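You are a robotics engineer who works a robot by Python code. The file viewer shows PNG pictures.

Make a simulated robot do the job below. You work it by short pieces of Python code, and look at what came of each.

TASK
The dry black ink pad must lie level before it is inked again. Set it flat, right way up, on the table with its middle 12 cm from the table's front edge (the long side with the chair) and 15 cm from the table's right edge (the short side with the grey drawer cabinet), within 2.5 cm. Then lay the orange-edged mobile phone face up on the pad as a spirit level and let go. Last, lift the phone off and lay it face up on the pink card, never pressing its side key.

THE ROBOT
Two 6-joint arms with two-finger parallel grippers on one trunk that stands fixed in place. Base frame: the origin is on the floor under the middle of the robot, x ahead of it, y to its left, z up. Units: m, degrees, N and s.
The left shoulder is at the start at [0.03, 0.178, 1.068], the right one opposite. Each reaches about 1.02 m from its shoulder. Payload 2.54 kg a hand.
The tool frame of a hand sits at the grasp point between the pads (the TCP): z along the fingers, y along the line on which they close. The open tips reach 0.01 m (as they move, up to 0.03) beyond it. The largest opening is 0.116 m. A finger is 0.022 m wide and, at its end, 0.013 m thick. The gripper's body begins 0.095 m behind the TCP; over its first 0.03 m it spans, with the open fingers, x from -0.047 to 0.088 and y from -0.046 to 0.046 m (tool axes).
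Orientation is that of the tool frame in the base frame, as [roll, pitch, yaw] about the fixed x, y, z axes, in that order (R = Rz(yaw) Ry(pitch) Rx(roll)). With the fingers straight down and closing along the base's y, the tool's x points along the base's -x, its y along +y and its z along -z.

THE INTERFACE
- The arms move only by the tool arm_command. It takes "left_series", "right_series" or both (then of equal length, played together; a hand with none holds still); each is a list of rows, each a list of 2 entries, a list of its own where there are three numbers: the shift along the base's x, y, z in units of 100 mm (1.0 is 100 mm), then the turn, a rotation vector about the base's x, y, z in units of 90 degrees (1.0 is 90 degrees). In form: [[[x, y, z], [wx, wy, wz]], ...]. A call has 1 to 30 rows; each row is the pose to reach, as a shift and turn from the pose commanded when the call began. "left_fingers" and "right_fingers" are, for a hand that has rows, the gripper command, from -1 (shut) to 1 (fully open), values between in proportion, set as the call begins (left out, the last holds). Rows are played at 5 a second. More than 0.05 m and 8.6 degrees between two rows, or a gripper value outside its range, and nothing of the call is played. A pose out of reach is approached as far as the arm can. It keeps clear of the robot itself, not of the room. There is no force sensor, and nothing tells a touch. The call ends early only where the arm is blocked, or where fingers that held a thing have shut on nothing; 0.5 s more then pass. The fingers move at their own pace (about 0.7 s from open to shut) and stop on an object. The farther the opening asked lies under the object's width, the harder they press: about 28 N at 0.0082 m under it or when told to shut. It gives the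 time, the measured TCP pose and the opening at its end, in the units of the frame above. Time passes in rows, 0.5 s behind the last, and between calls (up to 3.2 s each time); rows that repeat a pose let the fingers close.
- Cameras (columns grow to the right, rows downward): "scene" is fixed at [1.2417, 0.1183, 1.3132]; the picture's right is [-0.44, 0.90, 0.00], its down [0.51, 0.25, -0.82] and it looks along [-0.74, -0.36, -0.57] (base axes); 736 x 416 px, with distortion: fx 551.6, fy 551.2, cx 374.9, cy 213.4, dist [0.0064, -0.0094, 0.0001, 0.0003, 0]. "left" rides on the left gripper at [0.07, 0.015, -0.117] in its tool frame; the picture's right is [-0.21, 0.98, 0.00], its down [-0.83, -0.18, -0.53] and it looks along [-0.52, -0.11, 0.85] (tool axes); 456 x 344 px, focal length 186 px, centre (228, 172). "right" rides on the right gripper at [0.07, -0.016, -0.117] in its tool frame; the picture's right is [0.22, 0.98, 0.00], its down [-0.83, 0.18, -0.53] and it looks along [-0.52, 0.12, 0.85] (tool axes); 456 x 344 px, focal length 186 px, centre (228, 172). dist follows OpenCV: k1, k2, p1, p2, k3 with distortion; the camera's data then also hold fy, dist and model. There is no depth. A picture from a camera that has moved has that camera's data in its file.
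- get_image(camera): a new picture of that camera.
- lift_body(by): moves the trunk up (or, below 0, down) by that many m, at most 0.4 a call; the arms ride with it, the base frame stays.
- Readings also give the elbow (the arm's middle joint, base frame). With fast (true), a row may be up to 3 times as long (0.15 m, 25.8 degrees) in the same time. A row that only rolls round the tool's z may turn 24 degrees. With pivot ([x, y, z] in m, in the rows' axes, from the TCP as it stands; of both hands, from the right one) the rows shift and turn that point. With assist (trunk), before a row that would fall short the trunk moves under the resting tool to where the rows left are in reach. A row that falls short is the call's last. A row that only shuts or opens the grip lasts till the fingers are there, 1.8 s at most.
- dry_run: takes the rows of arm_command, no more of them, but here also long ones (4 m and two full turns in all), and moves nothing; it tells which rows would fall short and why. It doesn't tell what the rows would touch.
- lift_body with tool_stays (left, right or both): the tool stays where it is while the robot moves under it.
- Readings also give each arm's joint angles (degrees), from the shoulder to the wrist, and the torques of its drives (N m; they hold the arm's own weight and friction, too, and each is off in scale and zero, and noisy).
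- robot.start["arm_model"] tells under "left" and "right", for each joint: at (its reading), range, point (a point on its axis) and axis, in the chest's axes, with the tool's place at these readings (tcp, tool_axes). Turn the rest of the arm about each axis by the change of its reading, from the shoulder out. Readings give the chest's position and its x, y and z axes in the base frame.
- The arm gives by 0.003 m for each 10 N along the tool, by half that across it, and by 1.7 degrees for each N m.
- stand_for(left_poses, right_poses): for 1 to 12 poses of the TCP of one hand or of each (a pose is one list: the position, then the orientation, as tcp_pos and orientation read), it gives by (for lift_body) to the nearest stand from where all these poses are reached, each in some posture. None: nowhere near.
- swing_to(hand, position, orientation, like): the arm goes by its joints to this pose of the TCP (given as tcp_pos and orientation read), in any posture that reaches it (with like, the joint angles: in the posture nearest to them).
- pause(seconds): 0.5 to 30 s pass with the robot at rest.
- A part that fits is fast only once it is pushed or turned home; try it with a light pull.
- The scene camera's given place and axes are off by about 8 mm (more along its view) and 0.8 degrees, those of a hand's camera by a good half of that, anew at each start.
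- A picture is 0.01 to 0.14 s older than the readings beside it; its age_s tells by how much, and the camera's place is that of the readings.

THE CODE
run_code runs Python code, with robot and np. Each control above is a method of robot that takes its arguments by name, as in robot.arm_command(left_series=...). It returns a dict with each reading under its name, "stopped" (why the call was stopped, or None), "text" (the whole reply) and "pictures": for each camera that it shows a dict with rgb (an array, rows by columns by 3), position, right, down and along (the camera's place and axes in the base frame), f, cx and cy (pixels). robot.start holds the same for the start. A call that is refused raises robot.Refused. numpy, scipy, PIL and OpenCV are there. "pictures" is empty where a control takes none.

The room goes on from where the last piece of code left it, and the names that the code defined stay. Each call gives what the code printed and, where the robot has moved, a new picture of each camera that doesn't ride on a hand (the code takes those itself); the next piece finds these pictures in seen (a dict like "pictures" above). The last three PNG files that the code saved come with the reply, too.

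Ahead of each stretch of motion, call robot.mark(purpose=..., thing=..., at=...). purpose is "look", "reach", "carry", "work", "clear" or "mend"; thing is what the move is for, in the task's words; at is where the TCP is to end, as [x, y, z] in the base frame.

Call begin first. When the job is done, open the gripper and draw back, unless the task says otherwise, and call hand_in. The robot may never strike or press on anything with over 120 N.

Request:
begin()

```text
The code runs in /workdir/runs/start0.
time_s: 0.0
left_tcp_pos: [0.465, 0.0358, 0.9441]
left_orientation: [179.9, -0.1, -179.9]
left_opening: 0.1159
left_joint angles: [-18.1, 17.9, 0.0, 130.9, 0.0, 89.9, 18.1]
left_joint torques: [1.45, -16.3, 0.79, -9.14, 0.01, 0.07, 0.2]
left_elbow: [0.1347, 0.1425, 1.4044]
right_tcp_pos: [0.4338, -0.3263, 1.0121]
right_orientation: [-180.0, -0.1, -180.0]
right_opening: 0.1159
right_joint angles: [20.2, 7.0, 0.0, 119.1, 0.0, 89.9, -20.2]
right_joint torques: [-0.25, -13.41, -0.1, -11.45, -0.13, -0.13, -0.04]
right_elbow: [0.07, -0.193, 1.4198]
trunk travel left (down, up): [-0.116, 0.424]
chest position: [0.002, -0.0012, 1.0671]
chest axes: [[1.0, 0.0002, -0.0023], [-0.0002, 1.0, 0.0007], [0.0023, -0.0007, 1.0]]
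at 0 s; pictures: scene
```

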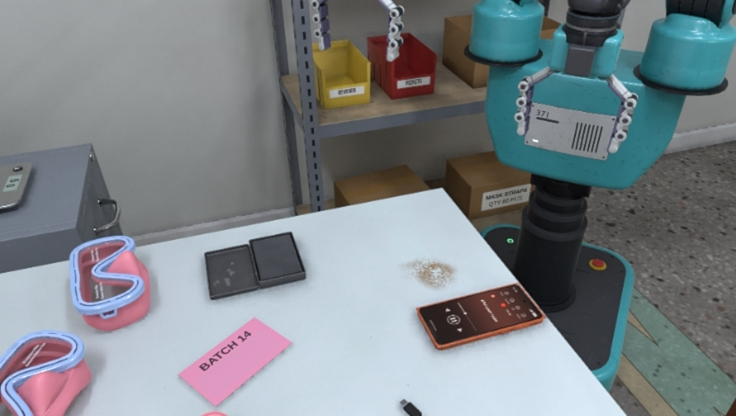

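```python
from PIL import Image
import cv2
print(robot.start.keys())
print(robot.start['arm_model'])
P={}
for c in ['scene','left','right']:
    r=robot.get_image(camera=c)
    p=r['pictures'][c]; P[c]=p
    print(c,{k:v for k,v in p.items() if k!='rgb'})
    im=Image.fromarray(p['rgb']); im=im.resize((im.width*2,im.height*2),Image.LANCZOS); im.save(c+'.png')
```

```text
dict_keys(['stopped', 'text', 'time_s', 'left_tcp_pos', 'left_orientation', 'left_opening', 'left_joint angles', 'left_joint torques', 'left_elbow', 'right_tcp_pos', 'right_orientation', 'right_opening', 'right_joint angles', 'right_joint torques', 'right_elbow', 'trunk travel left (down, up)', 'chest position', 'chest axes', 'pictures', 'arm_model'])
{'left': {'at': [-18.13, 17.88, 0.0, 130.87, -0.03, 89.92, 18.14], 'range': [[-129.0, 129.0], [-52.0, 84.0], [0.0, 0.0], [28.0, 167.0], [-164.0, 164.0], [-115.0, 115.0], [-172.0, 172.0]], 'point': [[0.0279, 0.1788, -0.1625], [0.0275, 0.1789, 0.0012], [0.0582, 0.1689, 0.1023], [0.1299, 0.1454, 0.338], [0.365, 0.0684, 0.125], [0.46, 0.0373, 0.1253], [0.4603, 0.0372, 0.0603]], 'axis': [[-0.0023, 0.0007, 1.0], [0.0, 0.0, 0.0], [0.0, 0.0, 0.0], [0.0, 0.0, 0.0], [-0.9504, 0.3112, -0.0024], [0.3112, 0.9503, 0.0005], [-0.0037, 0.0007, 1.0]], 'slides': [False, False, False, False, False, False, False], 'tcp': [0.4609, 0.0371, -0.1197], 'tool_axes': [[-1.0, -0.0002, -0.0037], [-0.0002, 1.0, -0.0007], [0.0037, -0.0007, -1.0]]}, 'right': {'at': [20.19, 6.99, 0.0, 119.08, 0.02, 89.92, -20.2], 'range': [[-129.0, 129.0], [-52.0, 84.0], [0.0, 0.0], [28.0, 167.0], [-164.0, 164.0], [-115.0, 115.0], [-172.0, 172.0]], 'point': [[0.0279, -0.1775, -0.1622], [0.0275, -0.1773, 0.0015], [0.0394, -0.1817, 0.1068], [0.0671, -0.1919, 0.3526], [0.3352, -0.2905, 0.1946], [0.429, -0.325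, 0.1949], [0.4293, -0.325, 0.1299]], 'axis': [[0.0023, -0.0007, -1.0], [0.0, 0.0, 0.0], [0.0, 0.0, 0.0], [0.0, 0.0, 0.0], [0.9386, -0.3451, 0.0024], [0.3451, 0.9386, 0.0005], [0.0037, -0.0008, -1.0]], 'slides': [False, False, False, False, False, False, False], 'tcp': [0.4299, -0.3252, -0.0501], 'tool_axes': [[-1.0, -0.0002, -0.0037], [-0.0002, 1.0, -0.0008], [0.0037, -0.0008, -1.0]]}}
scene {'position': array([1.2417, 0.1183, 1.3132]), 'right': array([-0.4405,  0.8978,  0.    ]), 'down': array([ 0.5136,  0.252 , -0.8202]), 'along': array([-0.7363, -0.3613, -0.5721]), 'f': 551.6, 'cx': 374.9, 'cy': 213.4, 'fy': 551.2, 'dist': array([ 0.0064, -0.0094,  0.0001,  0.0003,  0.    ]), 'model': 'radial', 'age_s': 0.071}
left {'position': array([0.3953, 0.0514, 1.0612]), 'right': array([ 2.149e-01,  9.766e-01, -7.000e-04]), 'down': array([ 0.8264, -0.1815,  0.533 ]), 'along': array([ 0.5203, -0.1152, -0.8461]), 'f': 185.6, 'cx': 228.0, 'cy': 172.0, 'age_s': 0.074}
right {'position': array([ 0.3642, -0.3434,  1.13  ]), 'right': array([-2.144e-01,  9.767e-01, -4.000e-04]), 'down': array([0.8258, 0.1816, 0.5339]), 'along': array([ 0.5216,  0.1141, -0.8455]), 'f': 185.6, 'cx': 228.0, 'cy': 172.0, 'age_s': 0.09}
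at 0 s; pictures: scene.png, left.png, right.png
```

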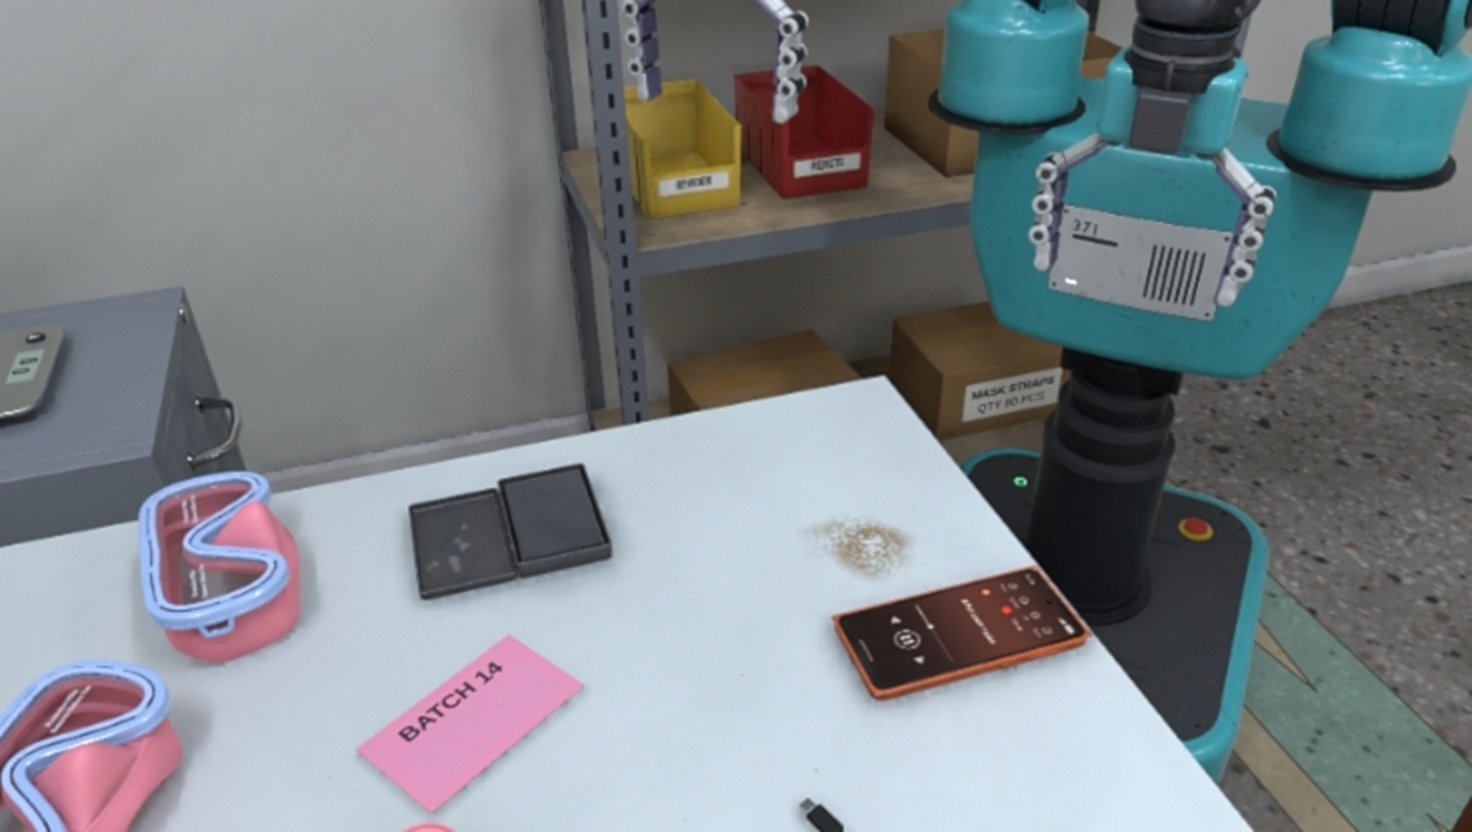

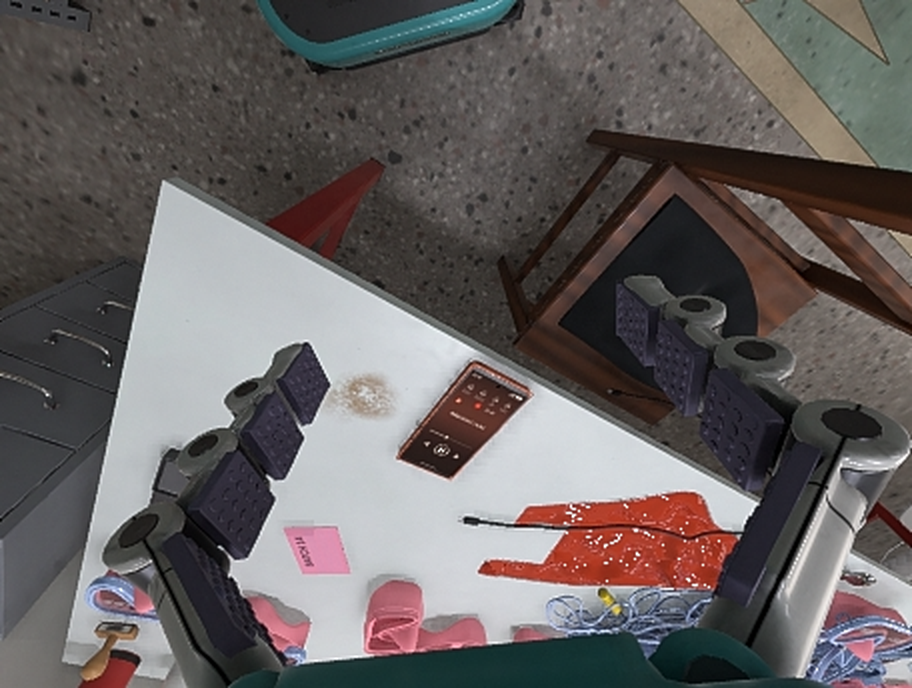

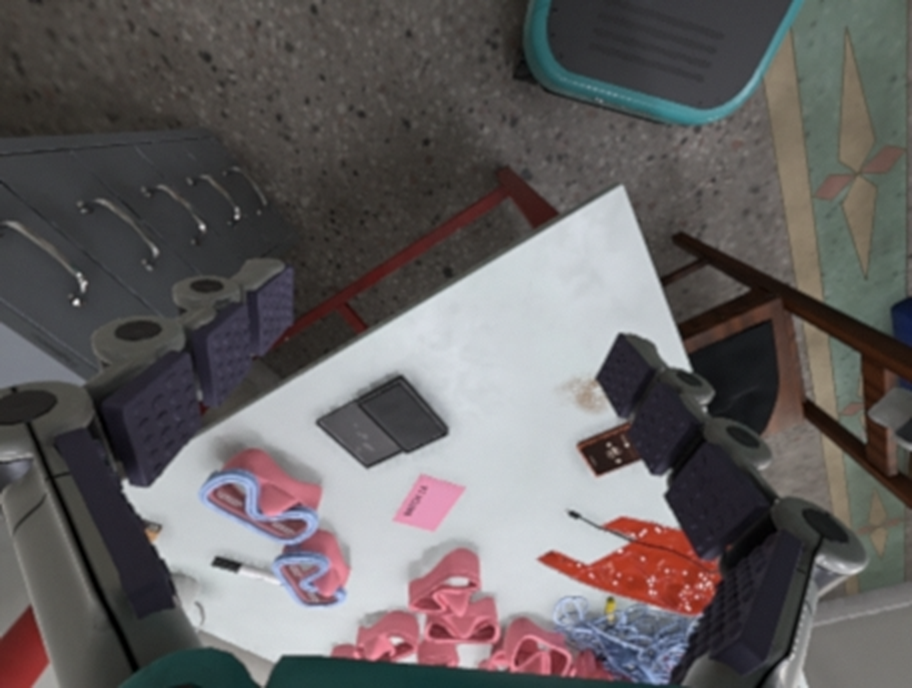

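```python
def ray(p,u,v):
    if 'dist' in p:
        K=np.array([[p['f'],0,p['cx']],[0,p['fy'],p['cy']],[0,0,1]])
        x,y=cv2.undistortPoints(np.array([[[u,v]]],float),K,np.array(p['dist']))[0,0]
    else:
        x=(u-p['cx'])/p['f']; y=(v-p['cy'])/p['f']
    d=p['along']+x*p['right']+y*p['down']
    return p['position'],d/np.linalg.norm(d)
def onz(p,u,v,z):
    o,d=ray(p,u,v); return o+d*(z-o[2])/d[2]
def tri(obs):
    A=np.zeros((3,3));b=np.zeros(3);R=[ray(*o) for o in obs]
    for o,d in R:
        M=np.eye(3)-np.outer(d,d);A+=M;b+=M@o
    X=np.linalg.solve(A,b)
    return X,[round(float(np.linalg.norm(np.cross(X-o,d))),4) for o,d in R]
def proj(p,X):
    d=np.asarray(X,float)-p['position']; z=d@p['along']; x=d@p['right']/z; y=d@p['down']/z
    if 'dist' in p:
        k1,k2,p1,p2,k3=p['dist']; r2=x*x+y*y; s=1+k1*r2+k2*r2*r2
        x,y=x*s+2*p1*x*y+p2*(r2+2*x*x),y*s+p1*(r2+2*y*y)+2*p2*x*y
    return np.array([p['f']*x+p['cx'],p.get('fy',p['f'])*y+p['cy']])
from PIL import ImageDraw
def crop(p,box,s,name,pts=(),gam=1.0):
    a=p['rgb'].astype(float)/255
    im=Image.fromarray((a**gam*255).astype(np.uint8)).crop(box); im=im.resize((im.width*s,im.height*s),Image.BICUBIC)
    d=ImageDraw.Draw(im)
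    for x in range((box[0]+9)//10*10,box[2],10):
        X=(x-box[0]+.5)*s; d.line([X,0,X,6],fill='yellow'); d.text((X+2,6),str(x),fill='red')
    for y in range((box[1]+9)//10*10,box[3],10):
        Y=(y-box[1]+.5)*s; d.line([0,Y,6,Y],fill='yellow'); d.text((8,Y-4),str(y),fill='red')
    for q in pts:
        X=(q[0]-box[0]+.5)*s;Y=(q[1]-box[1]+.5)*s; d.ellipse([X-3,Y-3,X+3,Y+3],outline='lime')
    im.save(name)
crop(P['scene'],(190,220,320,310),10,'a.png',gam=.6)
crop(P['scene'],(405,270,555,360),9,'b.png',gam=.8)
crop(P['left'],(185,165,280,250),10,'c.png',gam=.8)
print(tri([(P['scene'],442.5,187.5),(P['left'],81,89.5),(P['right'],311,92)]))
print(tri([(P['scene'],255,317),(P['left'],142,263),(P['right'],210.5,237)]))
print(tri([(P['scene'],291.5,342),(P['left'],168.5,263),(P['right'],232,243.5)]))
print(tri([(P['scene'],216,405),(P['left'],175,286),(P['right'],216,265.5)]))
print(tri([(P['scene'],178.5,374.5),(P['left'],151,286),(P['right'],196,259)]))
```

```text
(array([ 0.38812519, -0.17022945,  0.75317209]), [0.0122, 0.007, 0.007])
(array([ 0.82443235, -0.28654316,  0.75733023]), [0.013, 0.0028, 0.011])
(array([ 0.84187897, -0.21531116,  0.75669732]), [0.0131, 0.0026, 0.0113])
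(array([ 0.96322756, -0.24273001,  0.75767682]), [0.0142, 0.0026, 0.013])
(array([ 0.94576451, -0.31555628,  0.75606149]), [0.014, 0.0035, 0.011])
at 0 s; pictures: a.png, b.png, c.png
```

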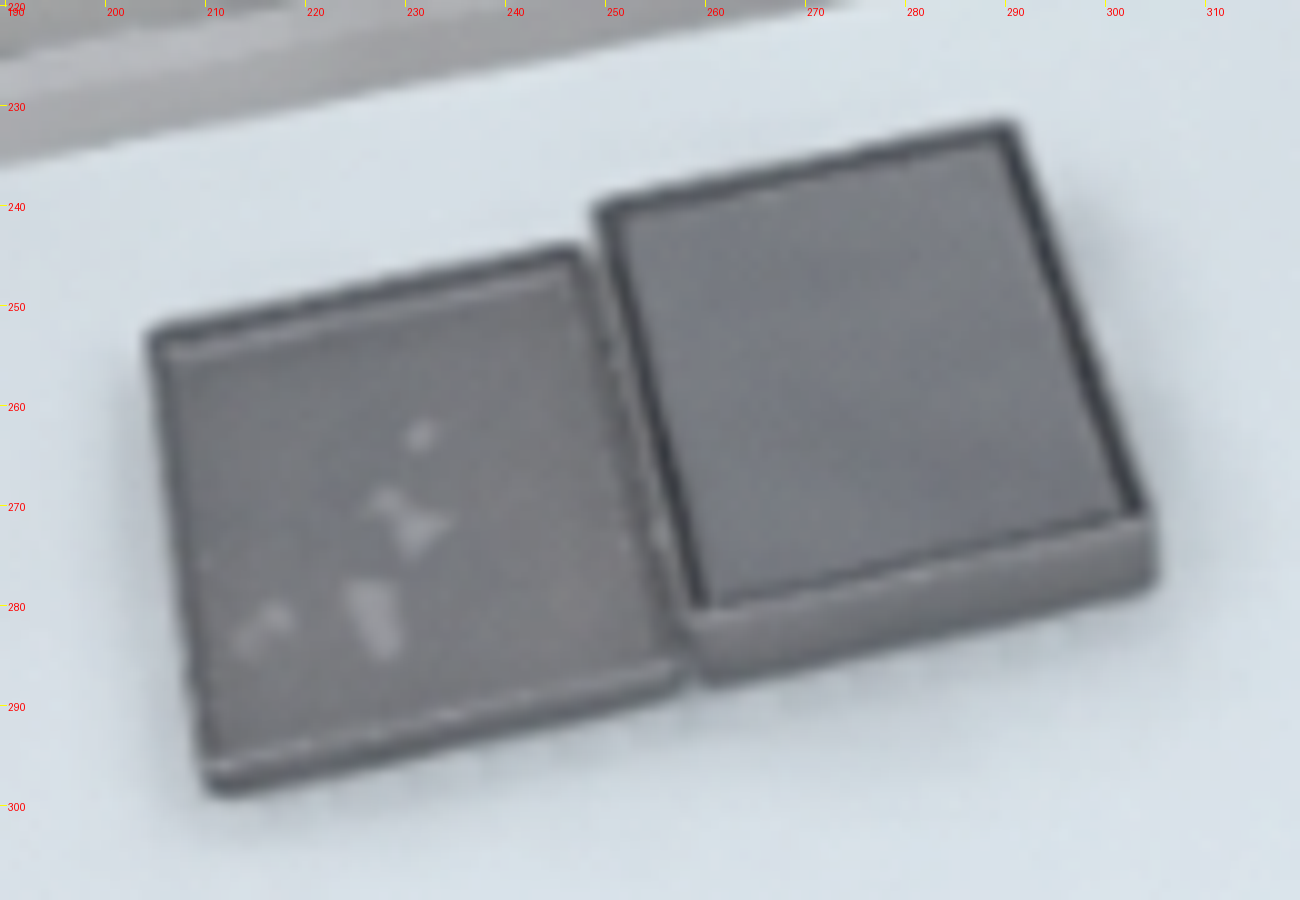

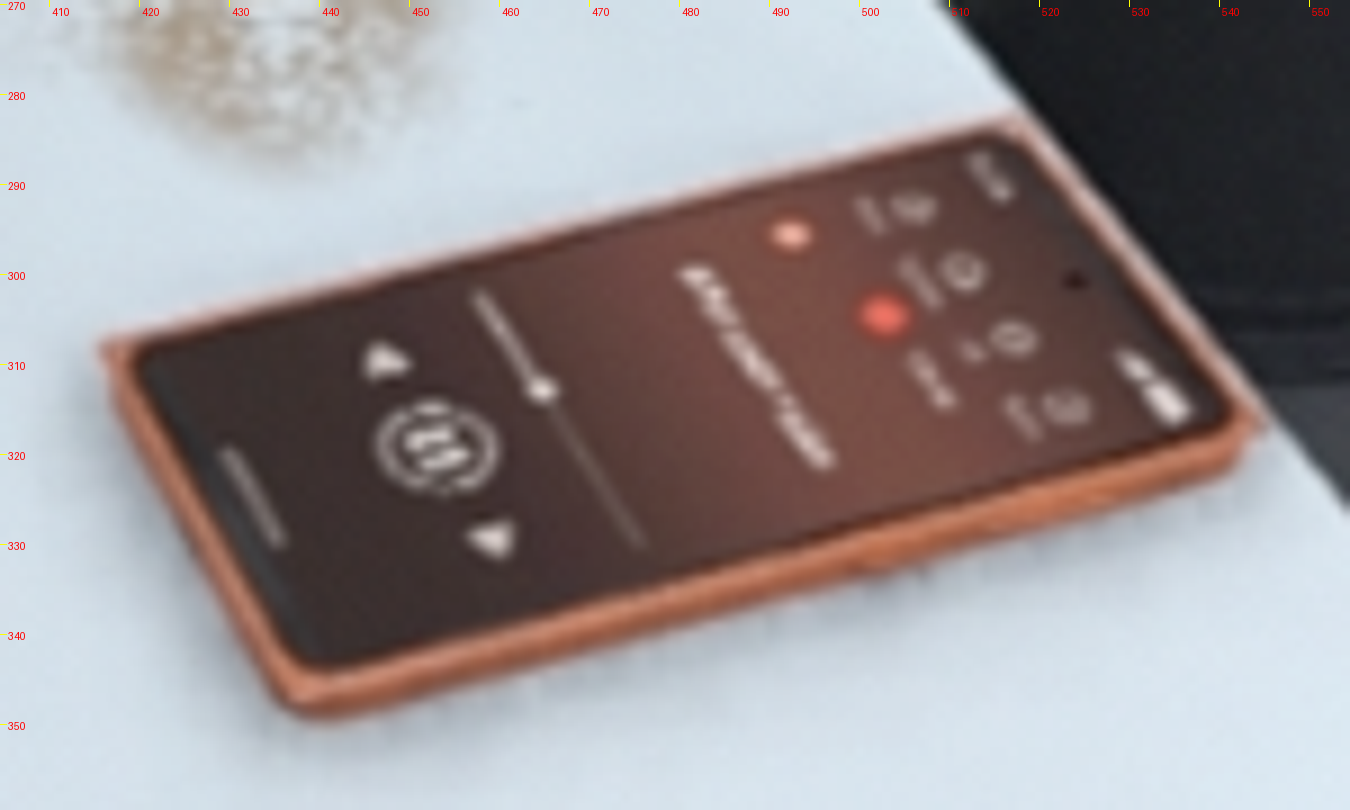

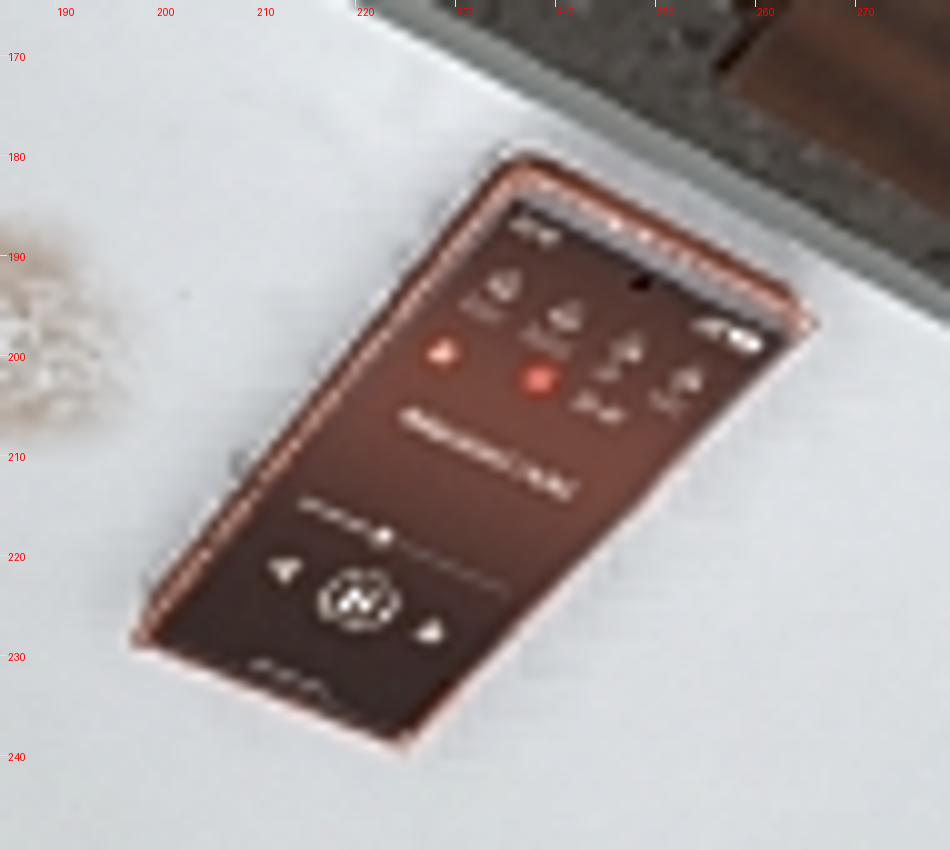

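```python
crop(P['right'],(145,175,245,275),11,'a.png',gam=.7)
crop(P['left'],(130,165,270,300),8,'b.png',gam=1)
crop(P['right'],(265,80,360,275),6,'c.png',gam=1)
```

```text
at 0 s; pictures: a.png, b.png, c.png
```

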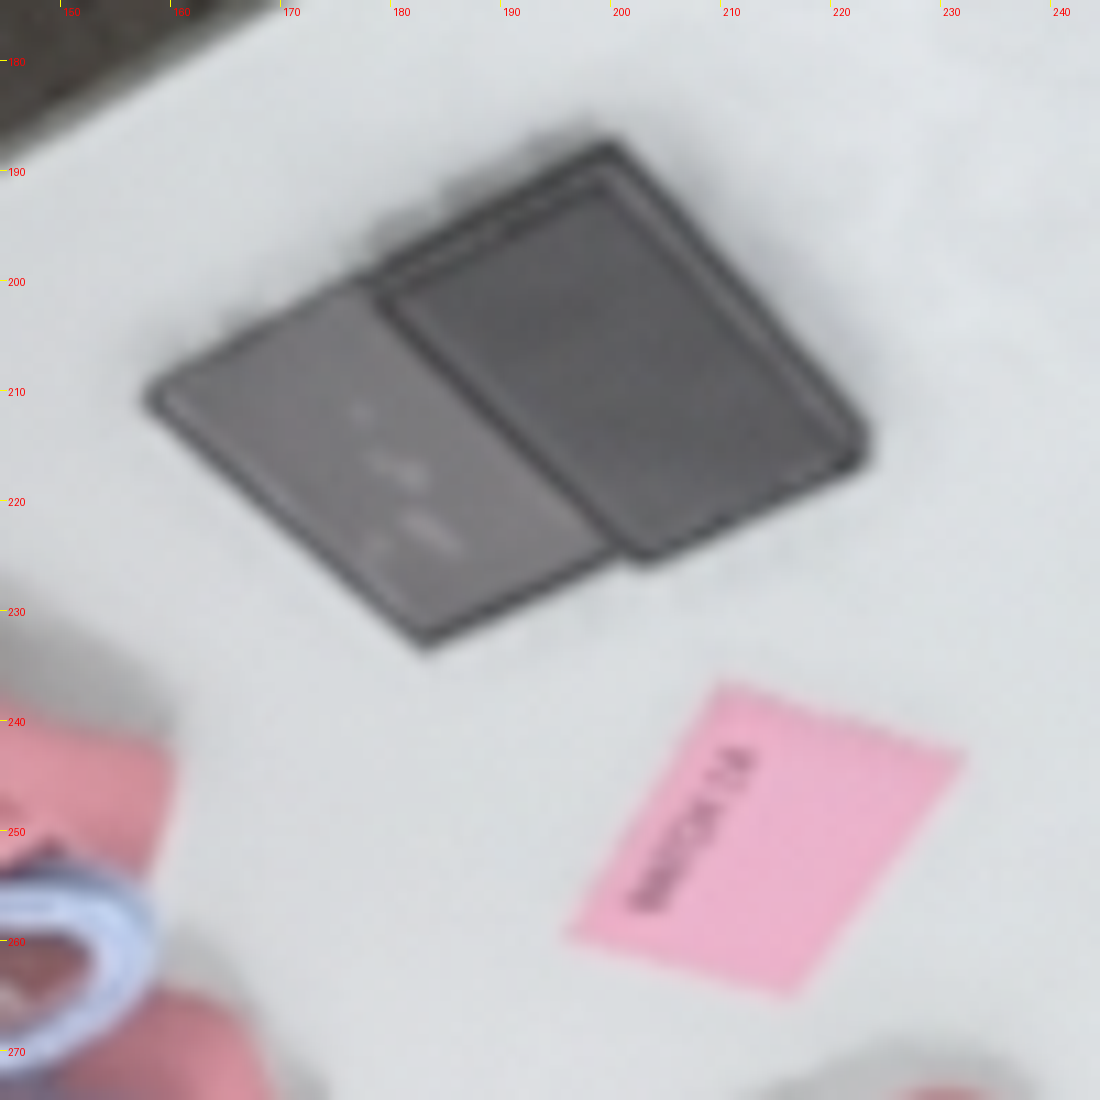

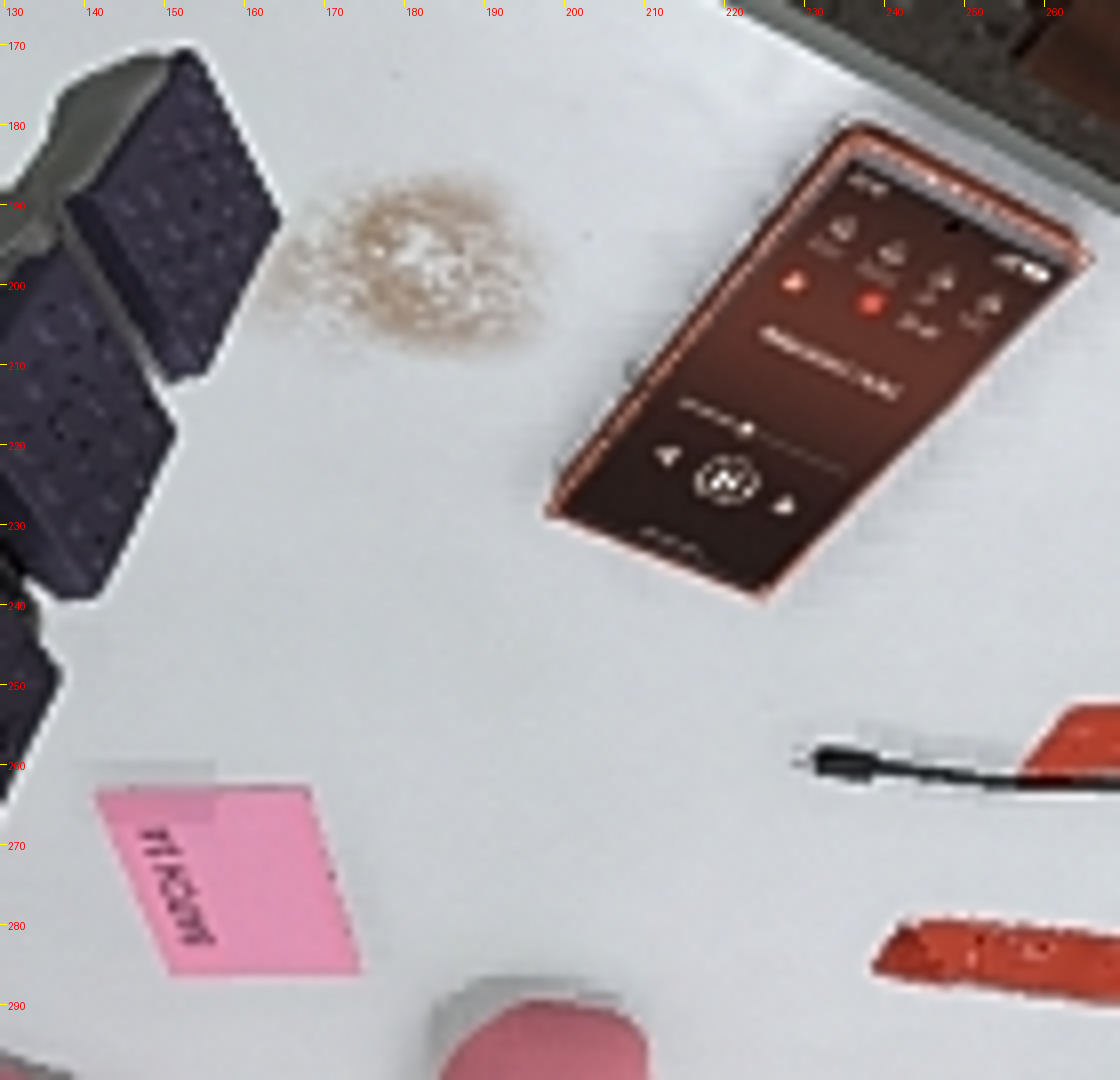

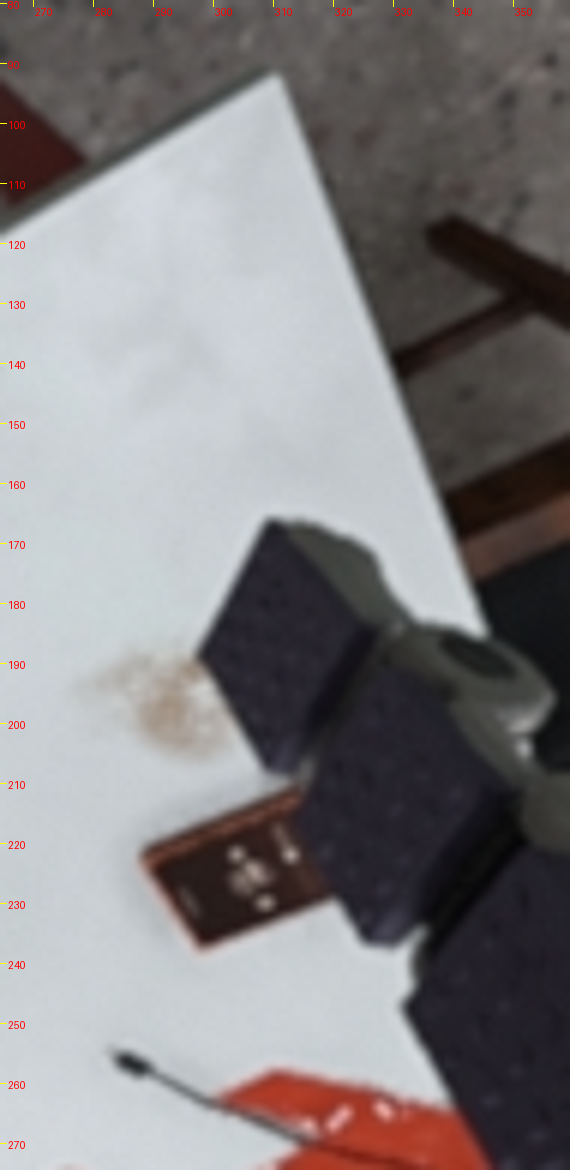

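```python
crop(P['scene'],(500,50,660,170),8,'a.png',gam=1)
crop(P['scene'],(295,0,425,80),10,'b.png',gam=1)
crop(P['scene'],(165,300,435,416),5,'c.png',gam=1)
```

```text
at 0 s; pictures: a.png, b.png, c.png
```

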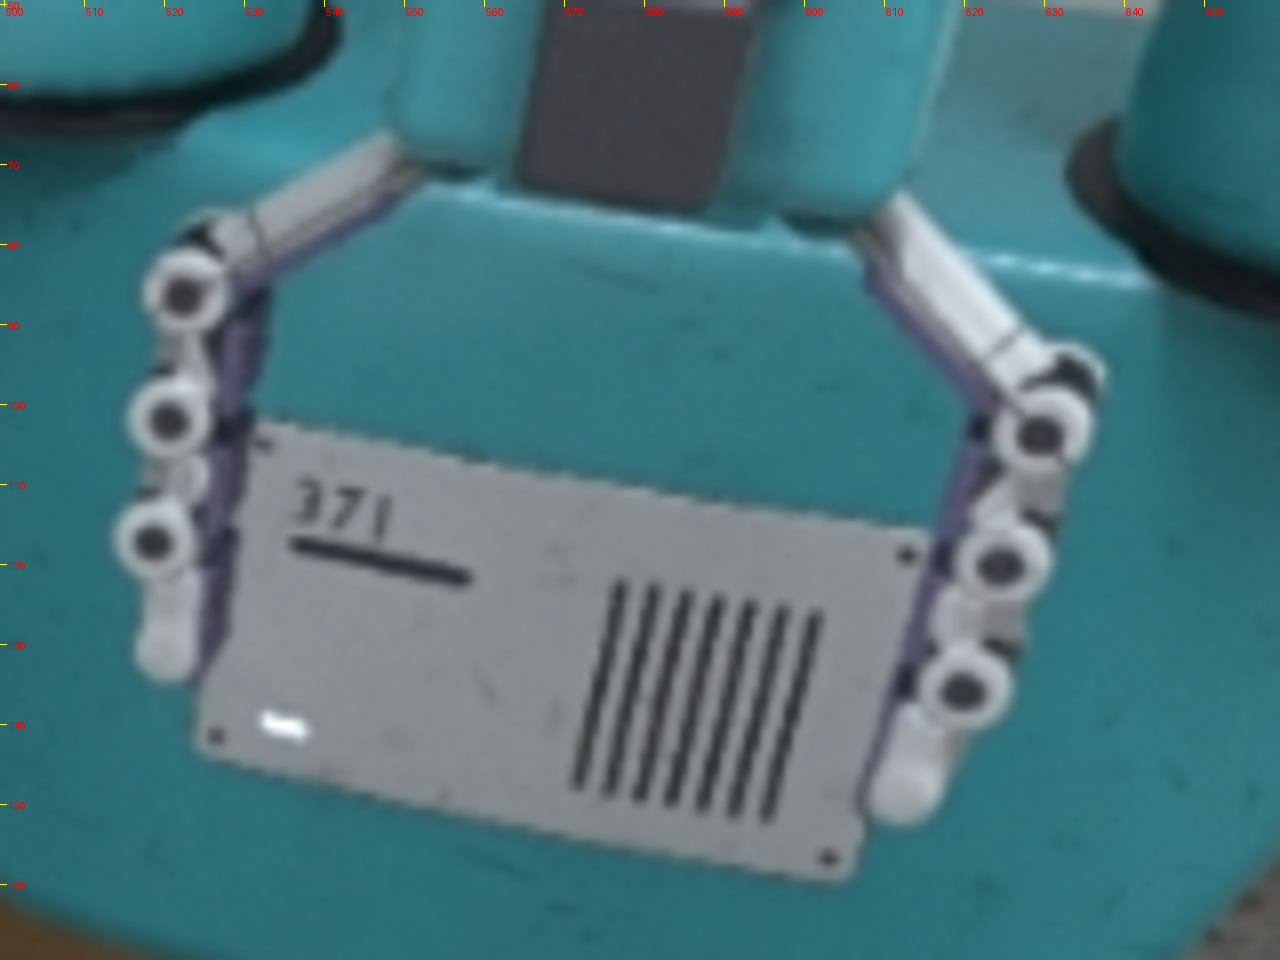

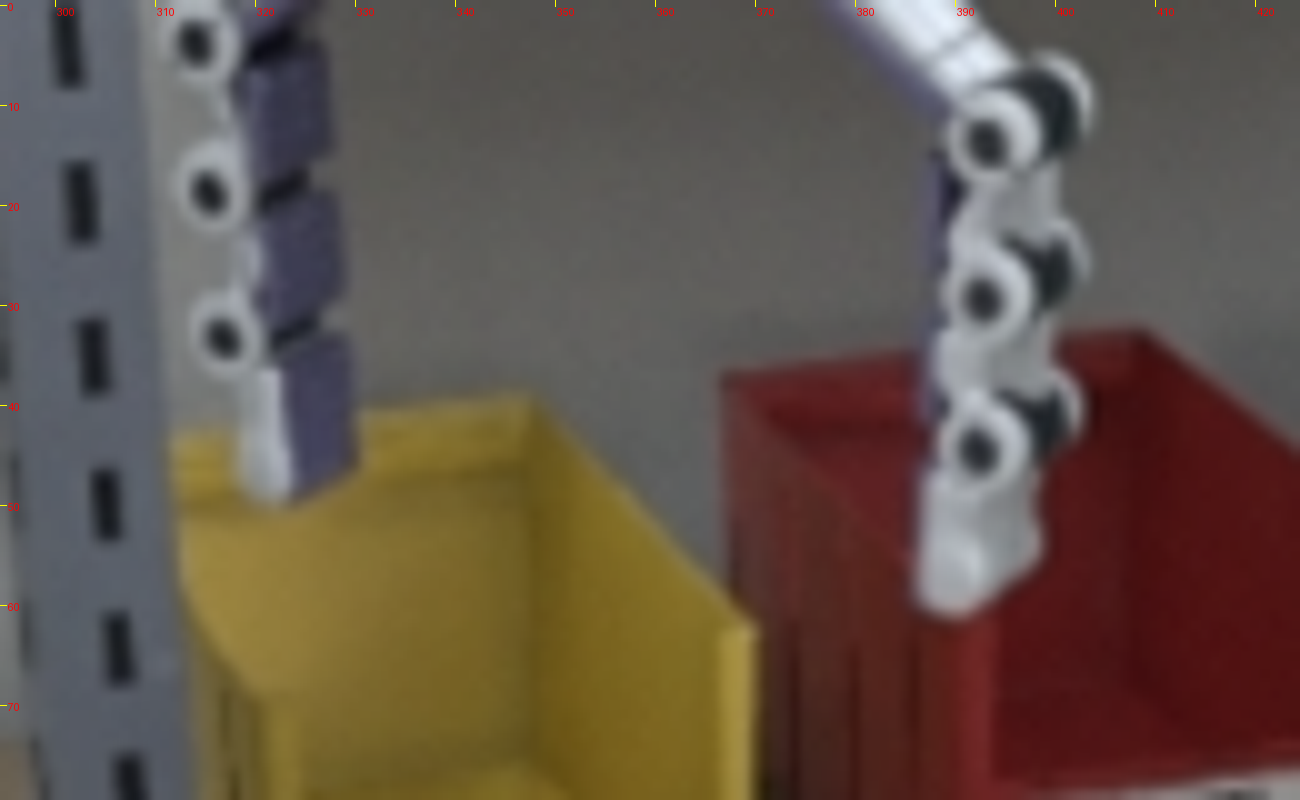

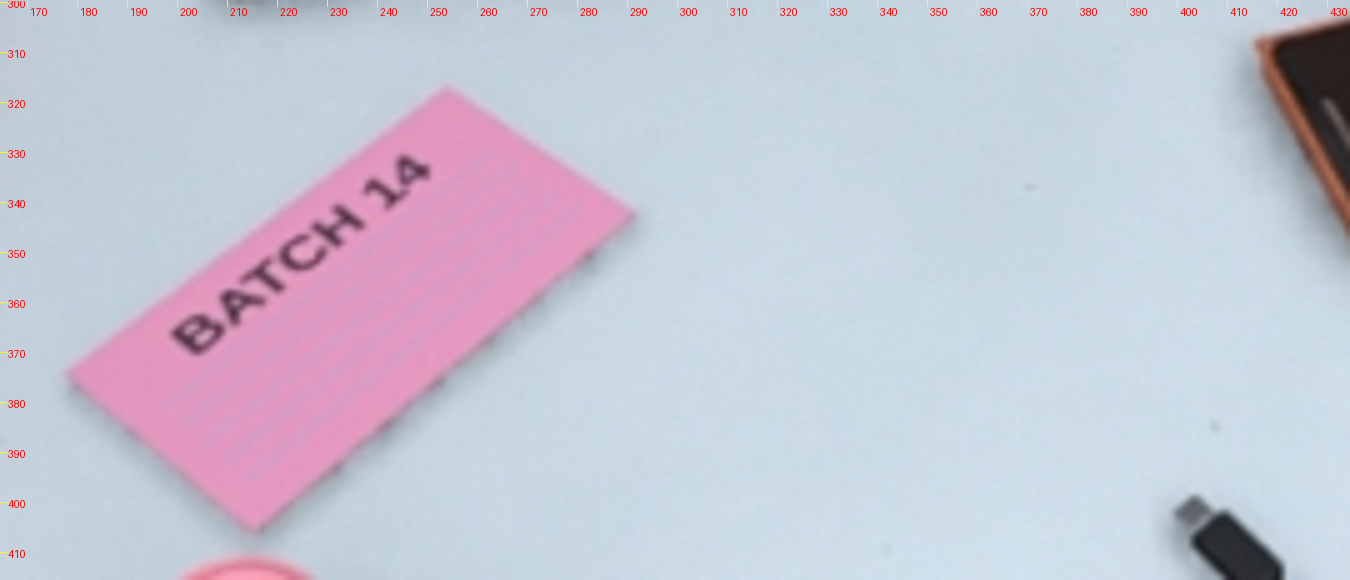

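```python
crop(P['left'],(40,80,456,300),3,'a.png',gam=.7)
crop(P['right'],(0,80,440,300),3,'b.png',gam=.7)
def blob(p,u,v,r=4,dark=True):
    g=p['rgb'].astype(float).mean(2)
    for _ in range(4):
        y,x=np.mgrid[0:g.shape[0],0:g.shape[1]]
        m=(x-u)**2+(y-v)**2<=r*r
        a=g[m]; a=-a if dark else a
        w=np.clip(a-(a.max()*.5+np.percentile(a,25)*.5),0,None)
        u=(w*x[m]).sum()/w.sum(); v=(w*y[m]).sum()/w.sum()
    return round(u,2),round(v,2)
from scipy.ndimage import map_coordinates, gaussian_filter1d
def edgepts(p,a,b,n=12,hw=3,sign=0,ch=None):
    g=p['rgb'].astype(float); g=g.mean(2) if ch is None else g@np.array(ch,float)
    a=np.array(a,float);b=np.array(b,float);d=(b-a)/np.linalg.norm(b-a);nn=np.array([-d[1],d[0]])
    out=[]
    s=np.arange(-hw-2,hw+2.01,.1)
    for t in np.linspace(0,1,n):
        c=a+(b-a)*t; pr=0
        for k in (-1,0,1):
            q=c+k*d+s[:,None]*nn; pr=pr+map_coordinates(g,[q[:,1],q[:,0]],order=3,mode='nearest')
        gr=gaussian_filter1d(pr,5,order=1); gr=np.abs(gr) if sign==0 else gr*sign
        gr[np.abs(s)>hw]=-1e9
        out.append(c+s[np.argmax(gr)]*nn)
    return np.array(out)
E={}
E['scene','front']=np.vstack([edgepts(P['scene'],(447,193),(510,272),6),edgepts(P['scene'],(553,324),(622,410),6)])
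E['scene','right']=edgepts(P['scene'],(436,189),(140,246),12)
E['left','front']=edgepts(P['left'],(88,95),(365,243),14,hw=3)
E['left','right']=edgepts(P['left'],(80,96),(44,270),12,hw=2)
E['right','front']=edgepts(P['right'],(313,97),(343,177),8,hw=2)
E['right','right']=edgepts(P['right'],(305,96),(110,210),12,hw=2)
for k,v in E.items():
    c=v.mean(0);n=np.linalg.svd(v-c)[2][1];print(k,((v-c)@n).round(2))
crop(P['left'],(30,80,400,280),4,'c.png',np.vstack([E['left','front'],E['left','right']]))
```

```text
('scene', 'front') [ 0.03 -0.01 -0.06 -0.01 -0.06  0.09 -0.01 -0.    0.1   0.    0.01 -0.09]
('scene', 'right') [-0.01 -0.06 -0.    0.05  0.    0.06  0.11 -0.04 -0.08 -0.13  0.02  0.08]
('left', 'front') [-0.01 -0.07 -0.02 -0.08  0.07  0.01  0.16  0.    0.05 -0.01  0.03 -0.02
 -0.08 -0.03]
('left', 'right') [ 0.1   0.02 -0.05 -0.02  0.   -0.07 -0.05  0.08 -0.09 -0.07  0.06  0.09]
('right', 'front') [ 0.03 -0.04 -0.01 -0.08  0.15 -0.12  0.11 -0.06]
('right', 'right') [ 0.04 -0.01 -0.06 -0.01  0.05 -0.    0.05  0.   -0.04 -0.09 -0.04  0.11]
at 0 s; pictures: a.png, b.png, c.png
```

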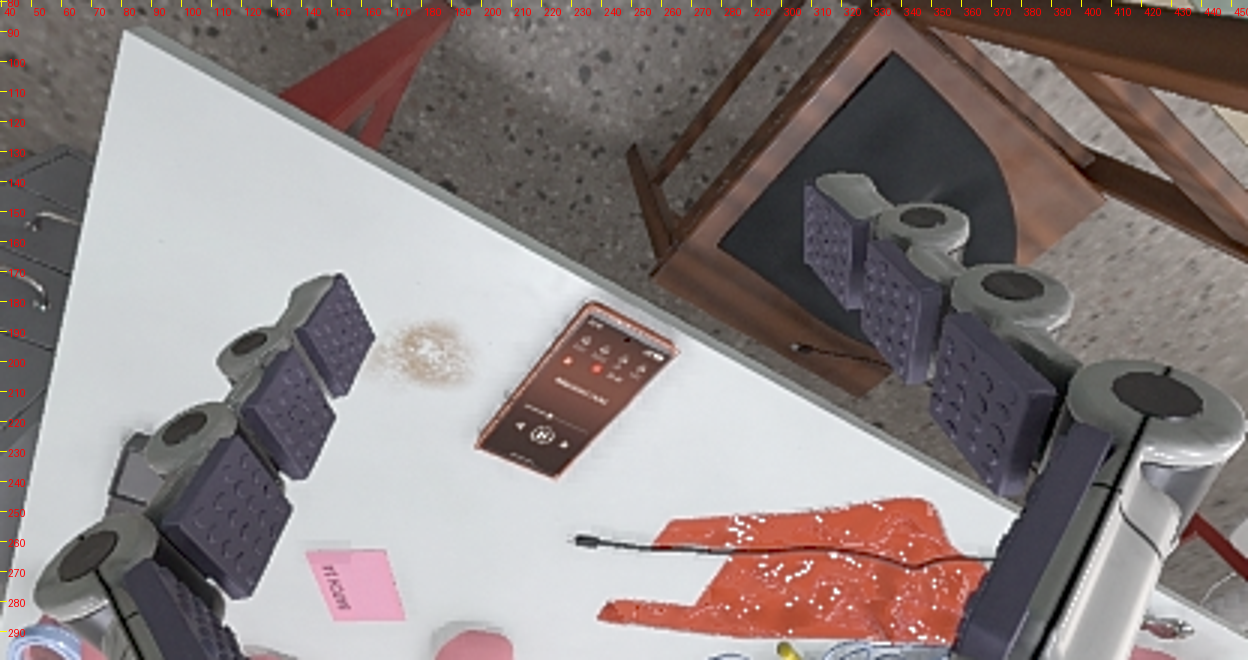

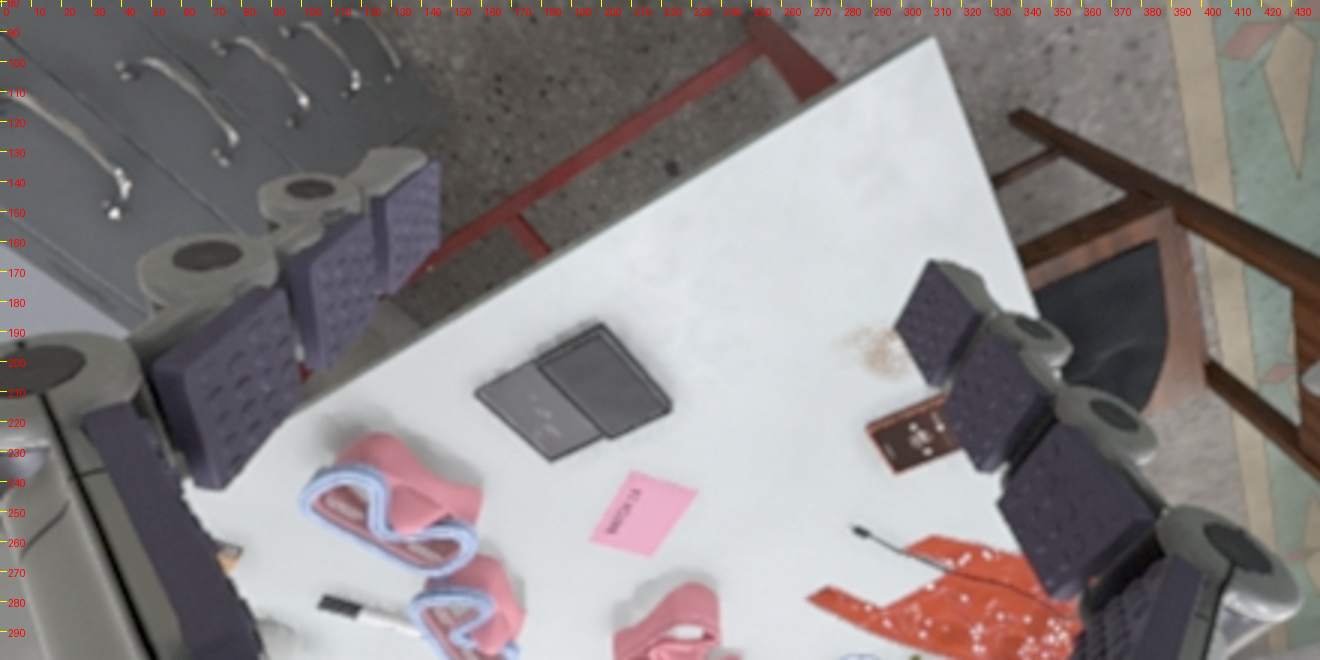

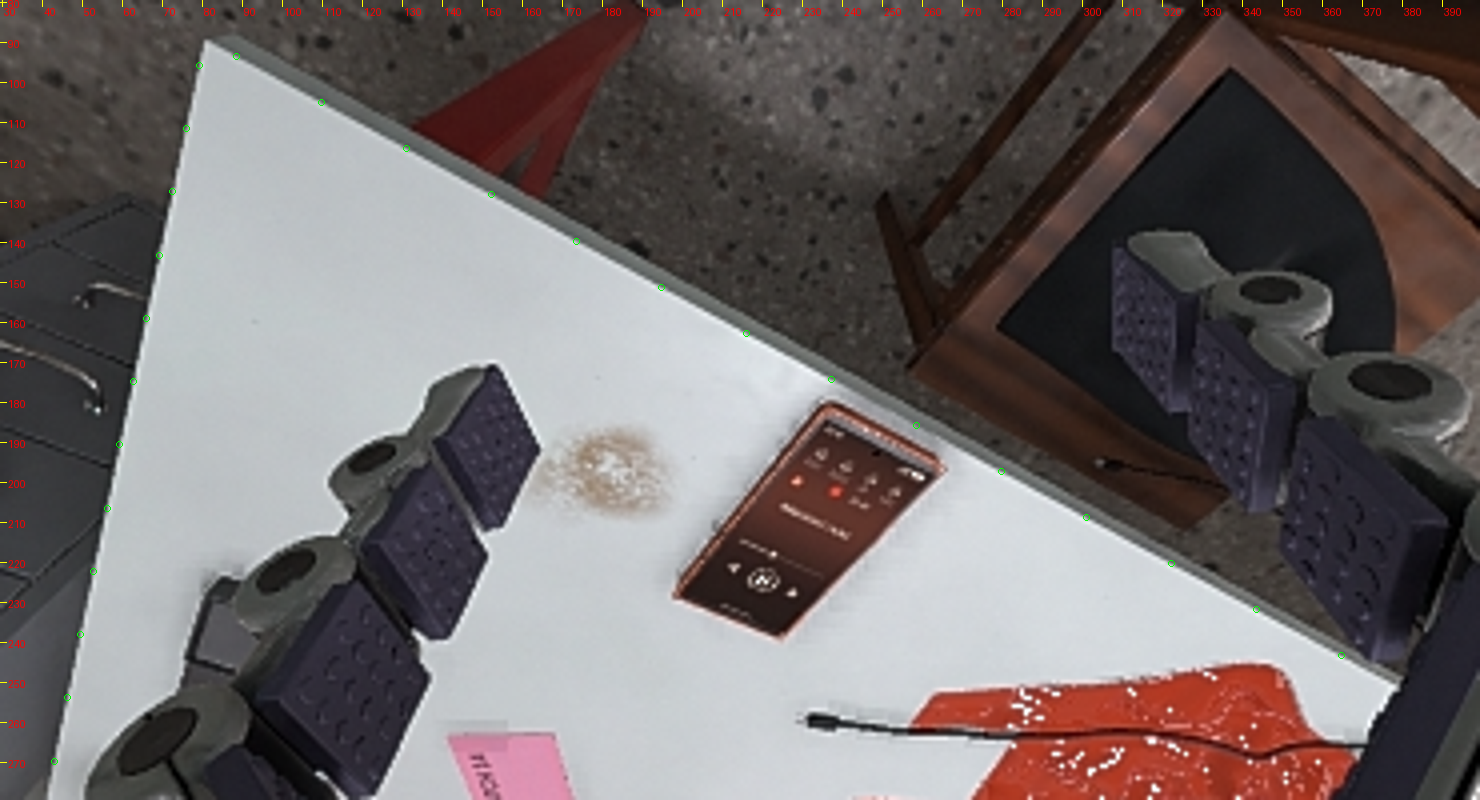

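```python
from scipy.spatial.transform import Rotation as Rot
from scipy.optimize import least_squares
def RM(o): return Rot.from_euler('xyz',o,degrees=True).as_matrix()
S=robot.start
IM={'s0':('scene',P['scene']),'l0':('left',P['left']),'r0':('right',P['right'])}
par={};prior={}
def addp(n,v,s=None):
    par[n]=np.atleast_1d(np.array(v,float))
    if s is not None: prior[n]=(par[n].copy(),np.atleast_1d(np.array(s,float)))
addp('scene',[0]*6,[.006,.006,.012,.01,.01,.01])
addp('left',[0]*6,[.003,.003,.006,.006,.006,.006]);addp('right',[0]*6,[.003,.003,.006,.006,.006,.006])
addp('fs',[0,0,0],[.004,.004,.004])
def cal(c,p,q=None):
    q=q or par; e=q[c]; A=np.array([p['right'],p['down'],p['along']]).T
    U,_,Vt=np.linalg.svd(A);A=U@Vt
    B=A@Rot.from_rotvec(e[3:]).as_matrix(); o=dict(p)
    o['position']=p['position']+A@e[:3]; o['right'],o['down'],o['along']=B.T
    k=1+q['fs'][['scene','left','right'].index(c)]; o['f']=p['f']*k
    if 'fy' in p: o['fy']=p['fy']*k
    o['cx']=p['cx']-.5;o['cy']=p['cy']-.5
    return o
z0=.755
for n,c,pts in [('corner','scene',[(442.5,187.5),(622,410),(140,246)]),('padtop','scene',[(248.5,239.5),(290.8,230.8),(304.8,270.5),(258,280.8)]),('phone','scene',[(415.3,307.3),(517.5,282.3),(545,316.5),(436,347)])]:
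    print(n,[onz(P[c],*u,z0+(0 if n=='corner' else .012)).round(3) for u in pts])
```

```text
corner [array([ 0.39 , -0.157,  0.755]), array([0.757, 0.202, 0.755]), array([ 0.775, -0.537,  0.755])]
padtop [array([ 0.695, -0.378,  0.767]), array([ 0.645, -0.329,  0.767]), array([ 0.72 , -0.255,  0.767]), array([ 0.77 , -0.305,  0.767])]
phone [array([ 0.719, -0.076,  0.767]), array([0.605, 0.039, 0.767]), array([0.657, 0.09 , 0.767]), array([ 0.774, -0.024,  0.767])]
at 0 s; pictures: none, as the robot has not moved
```

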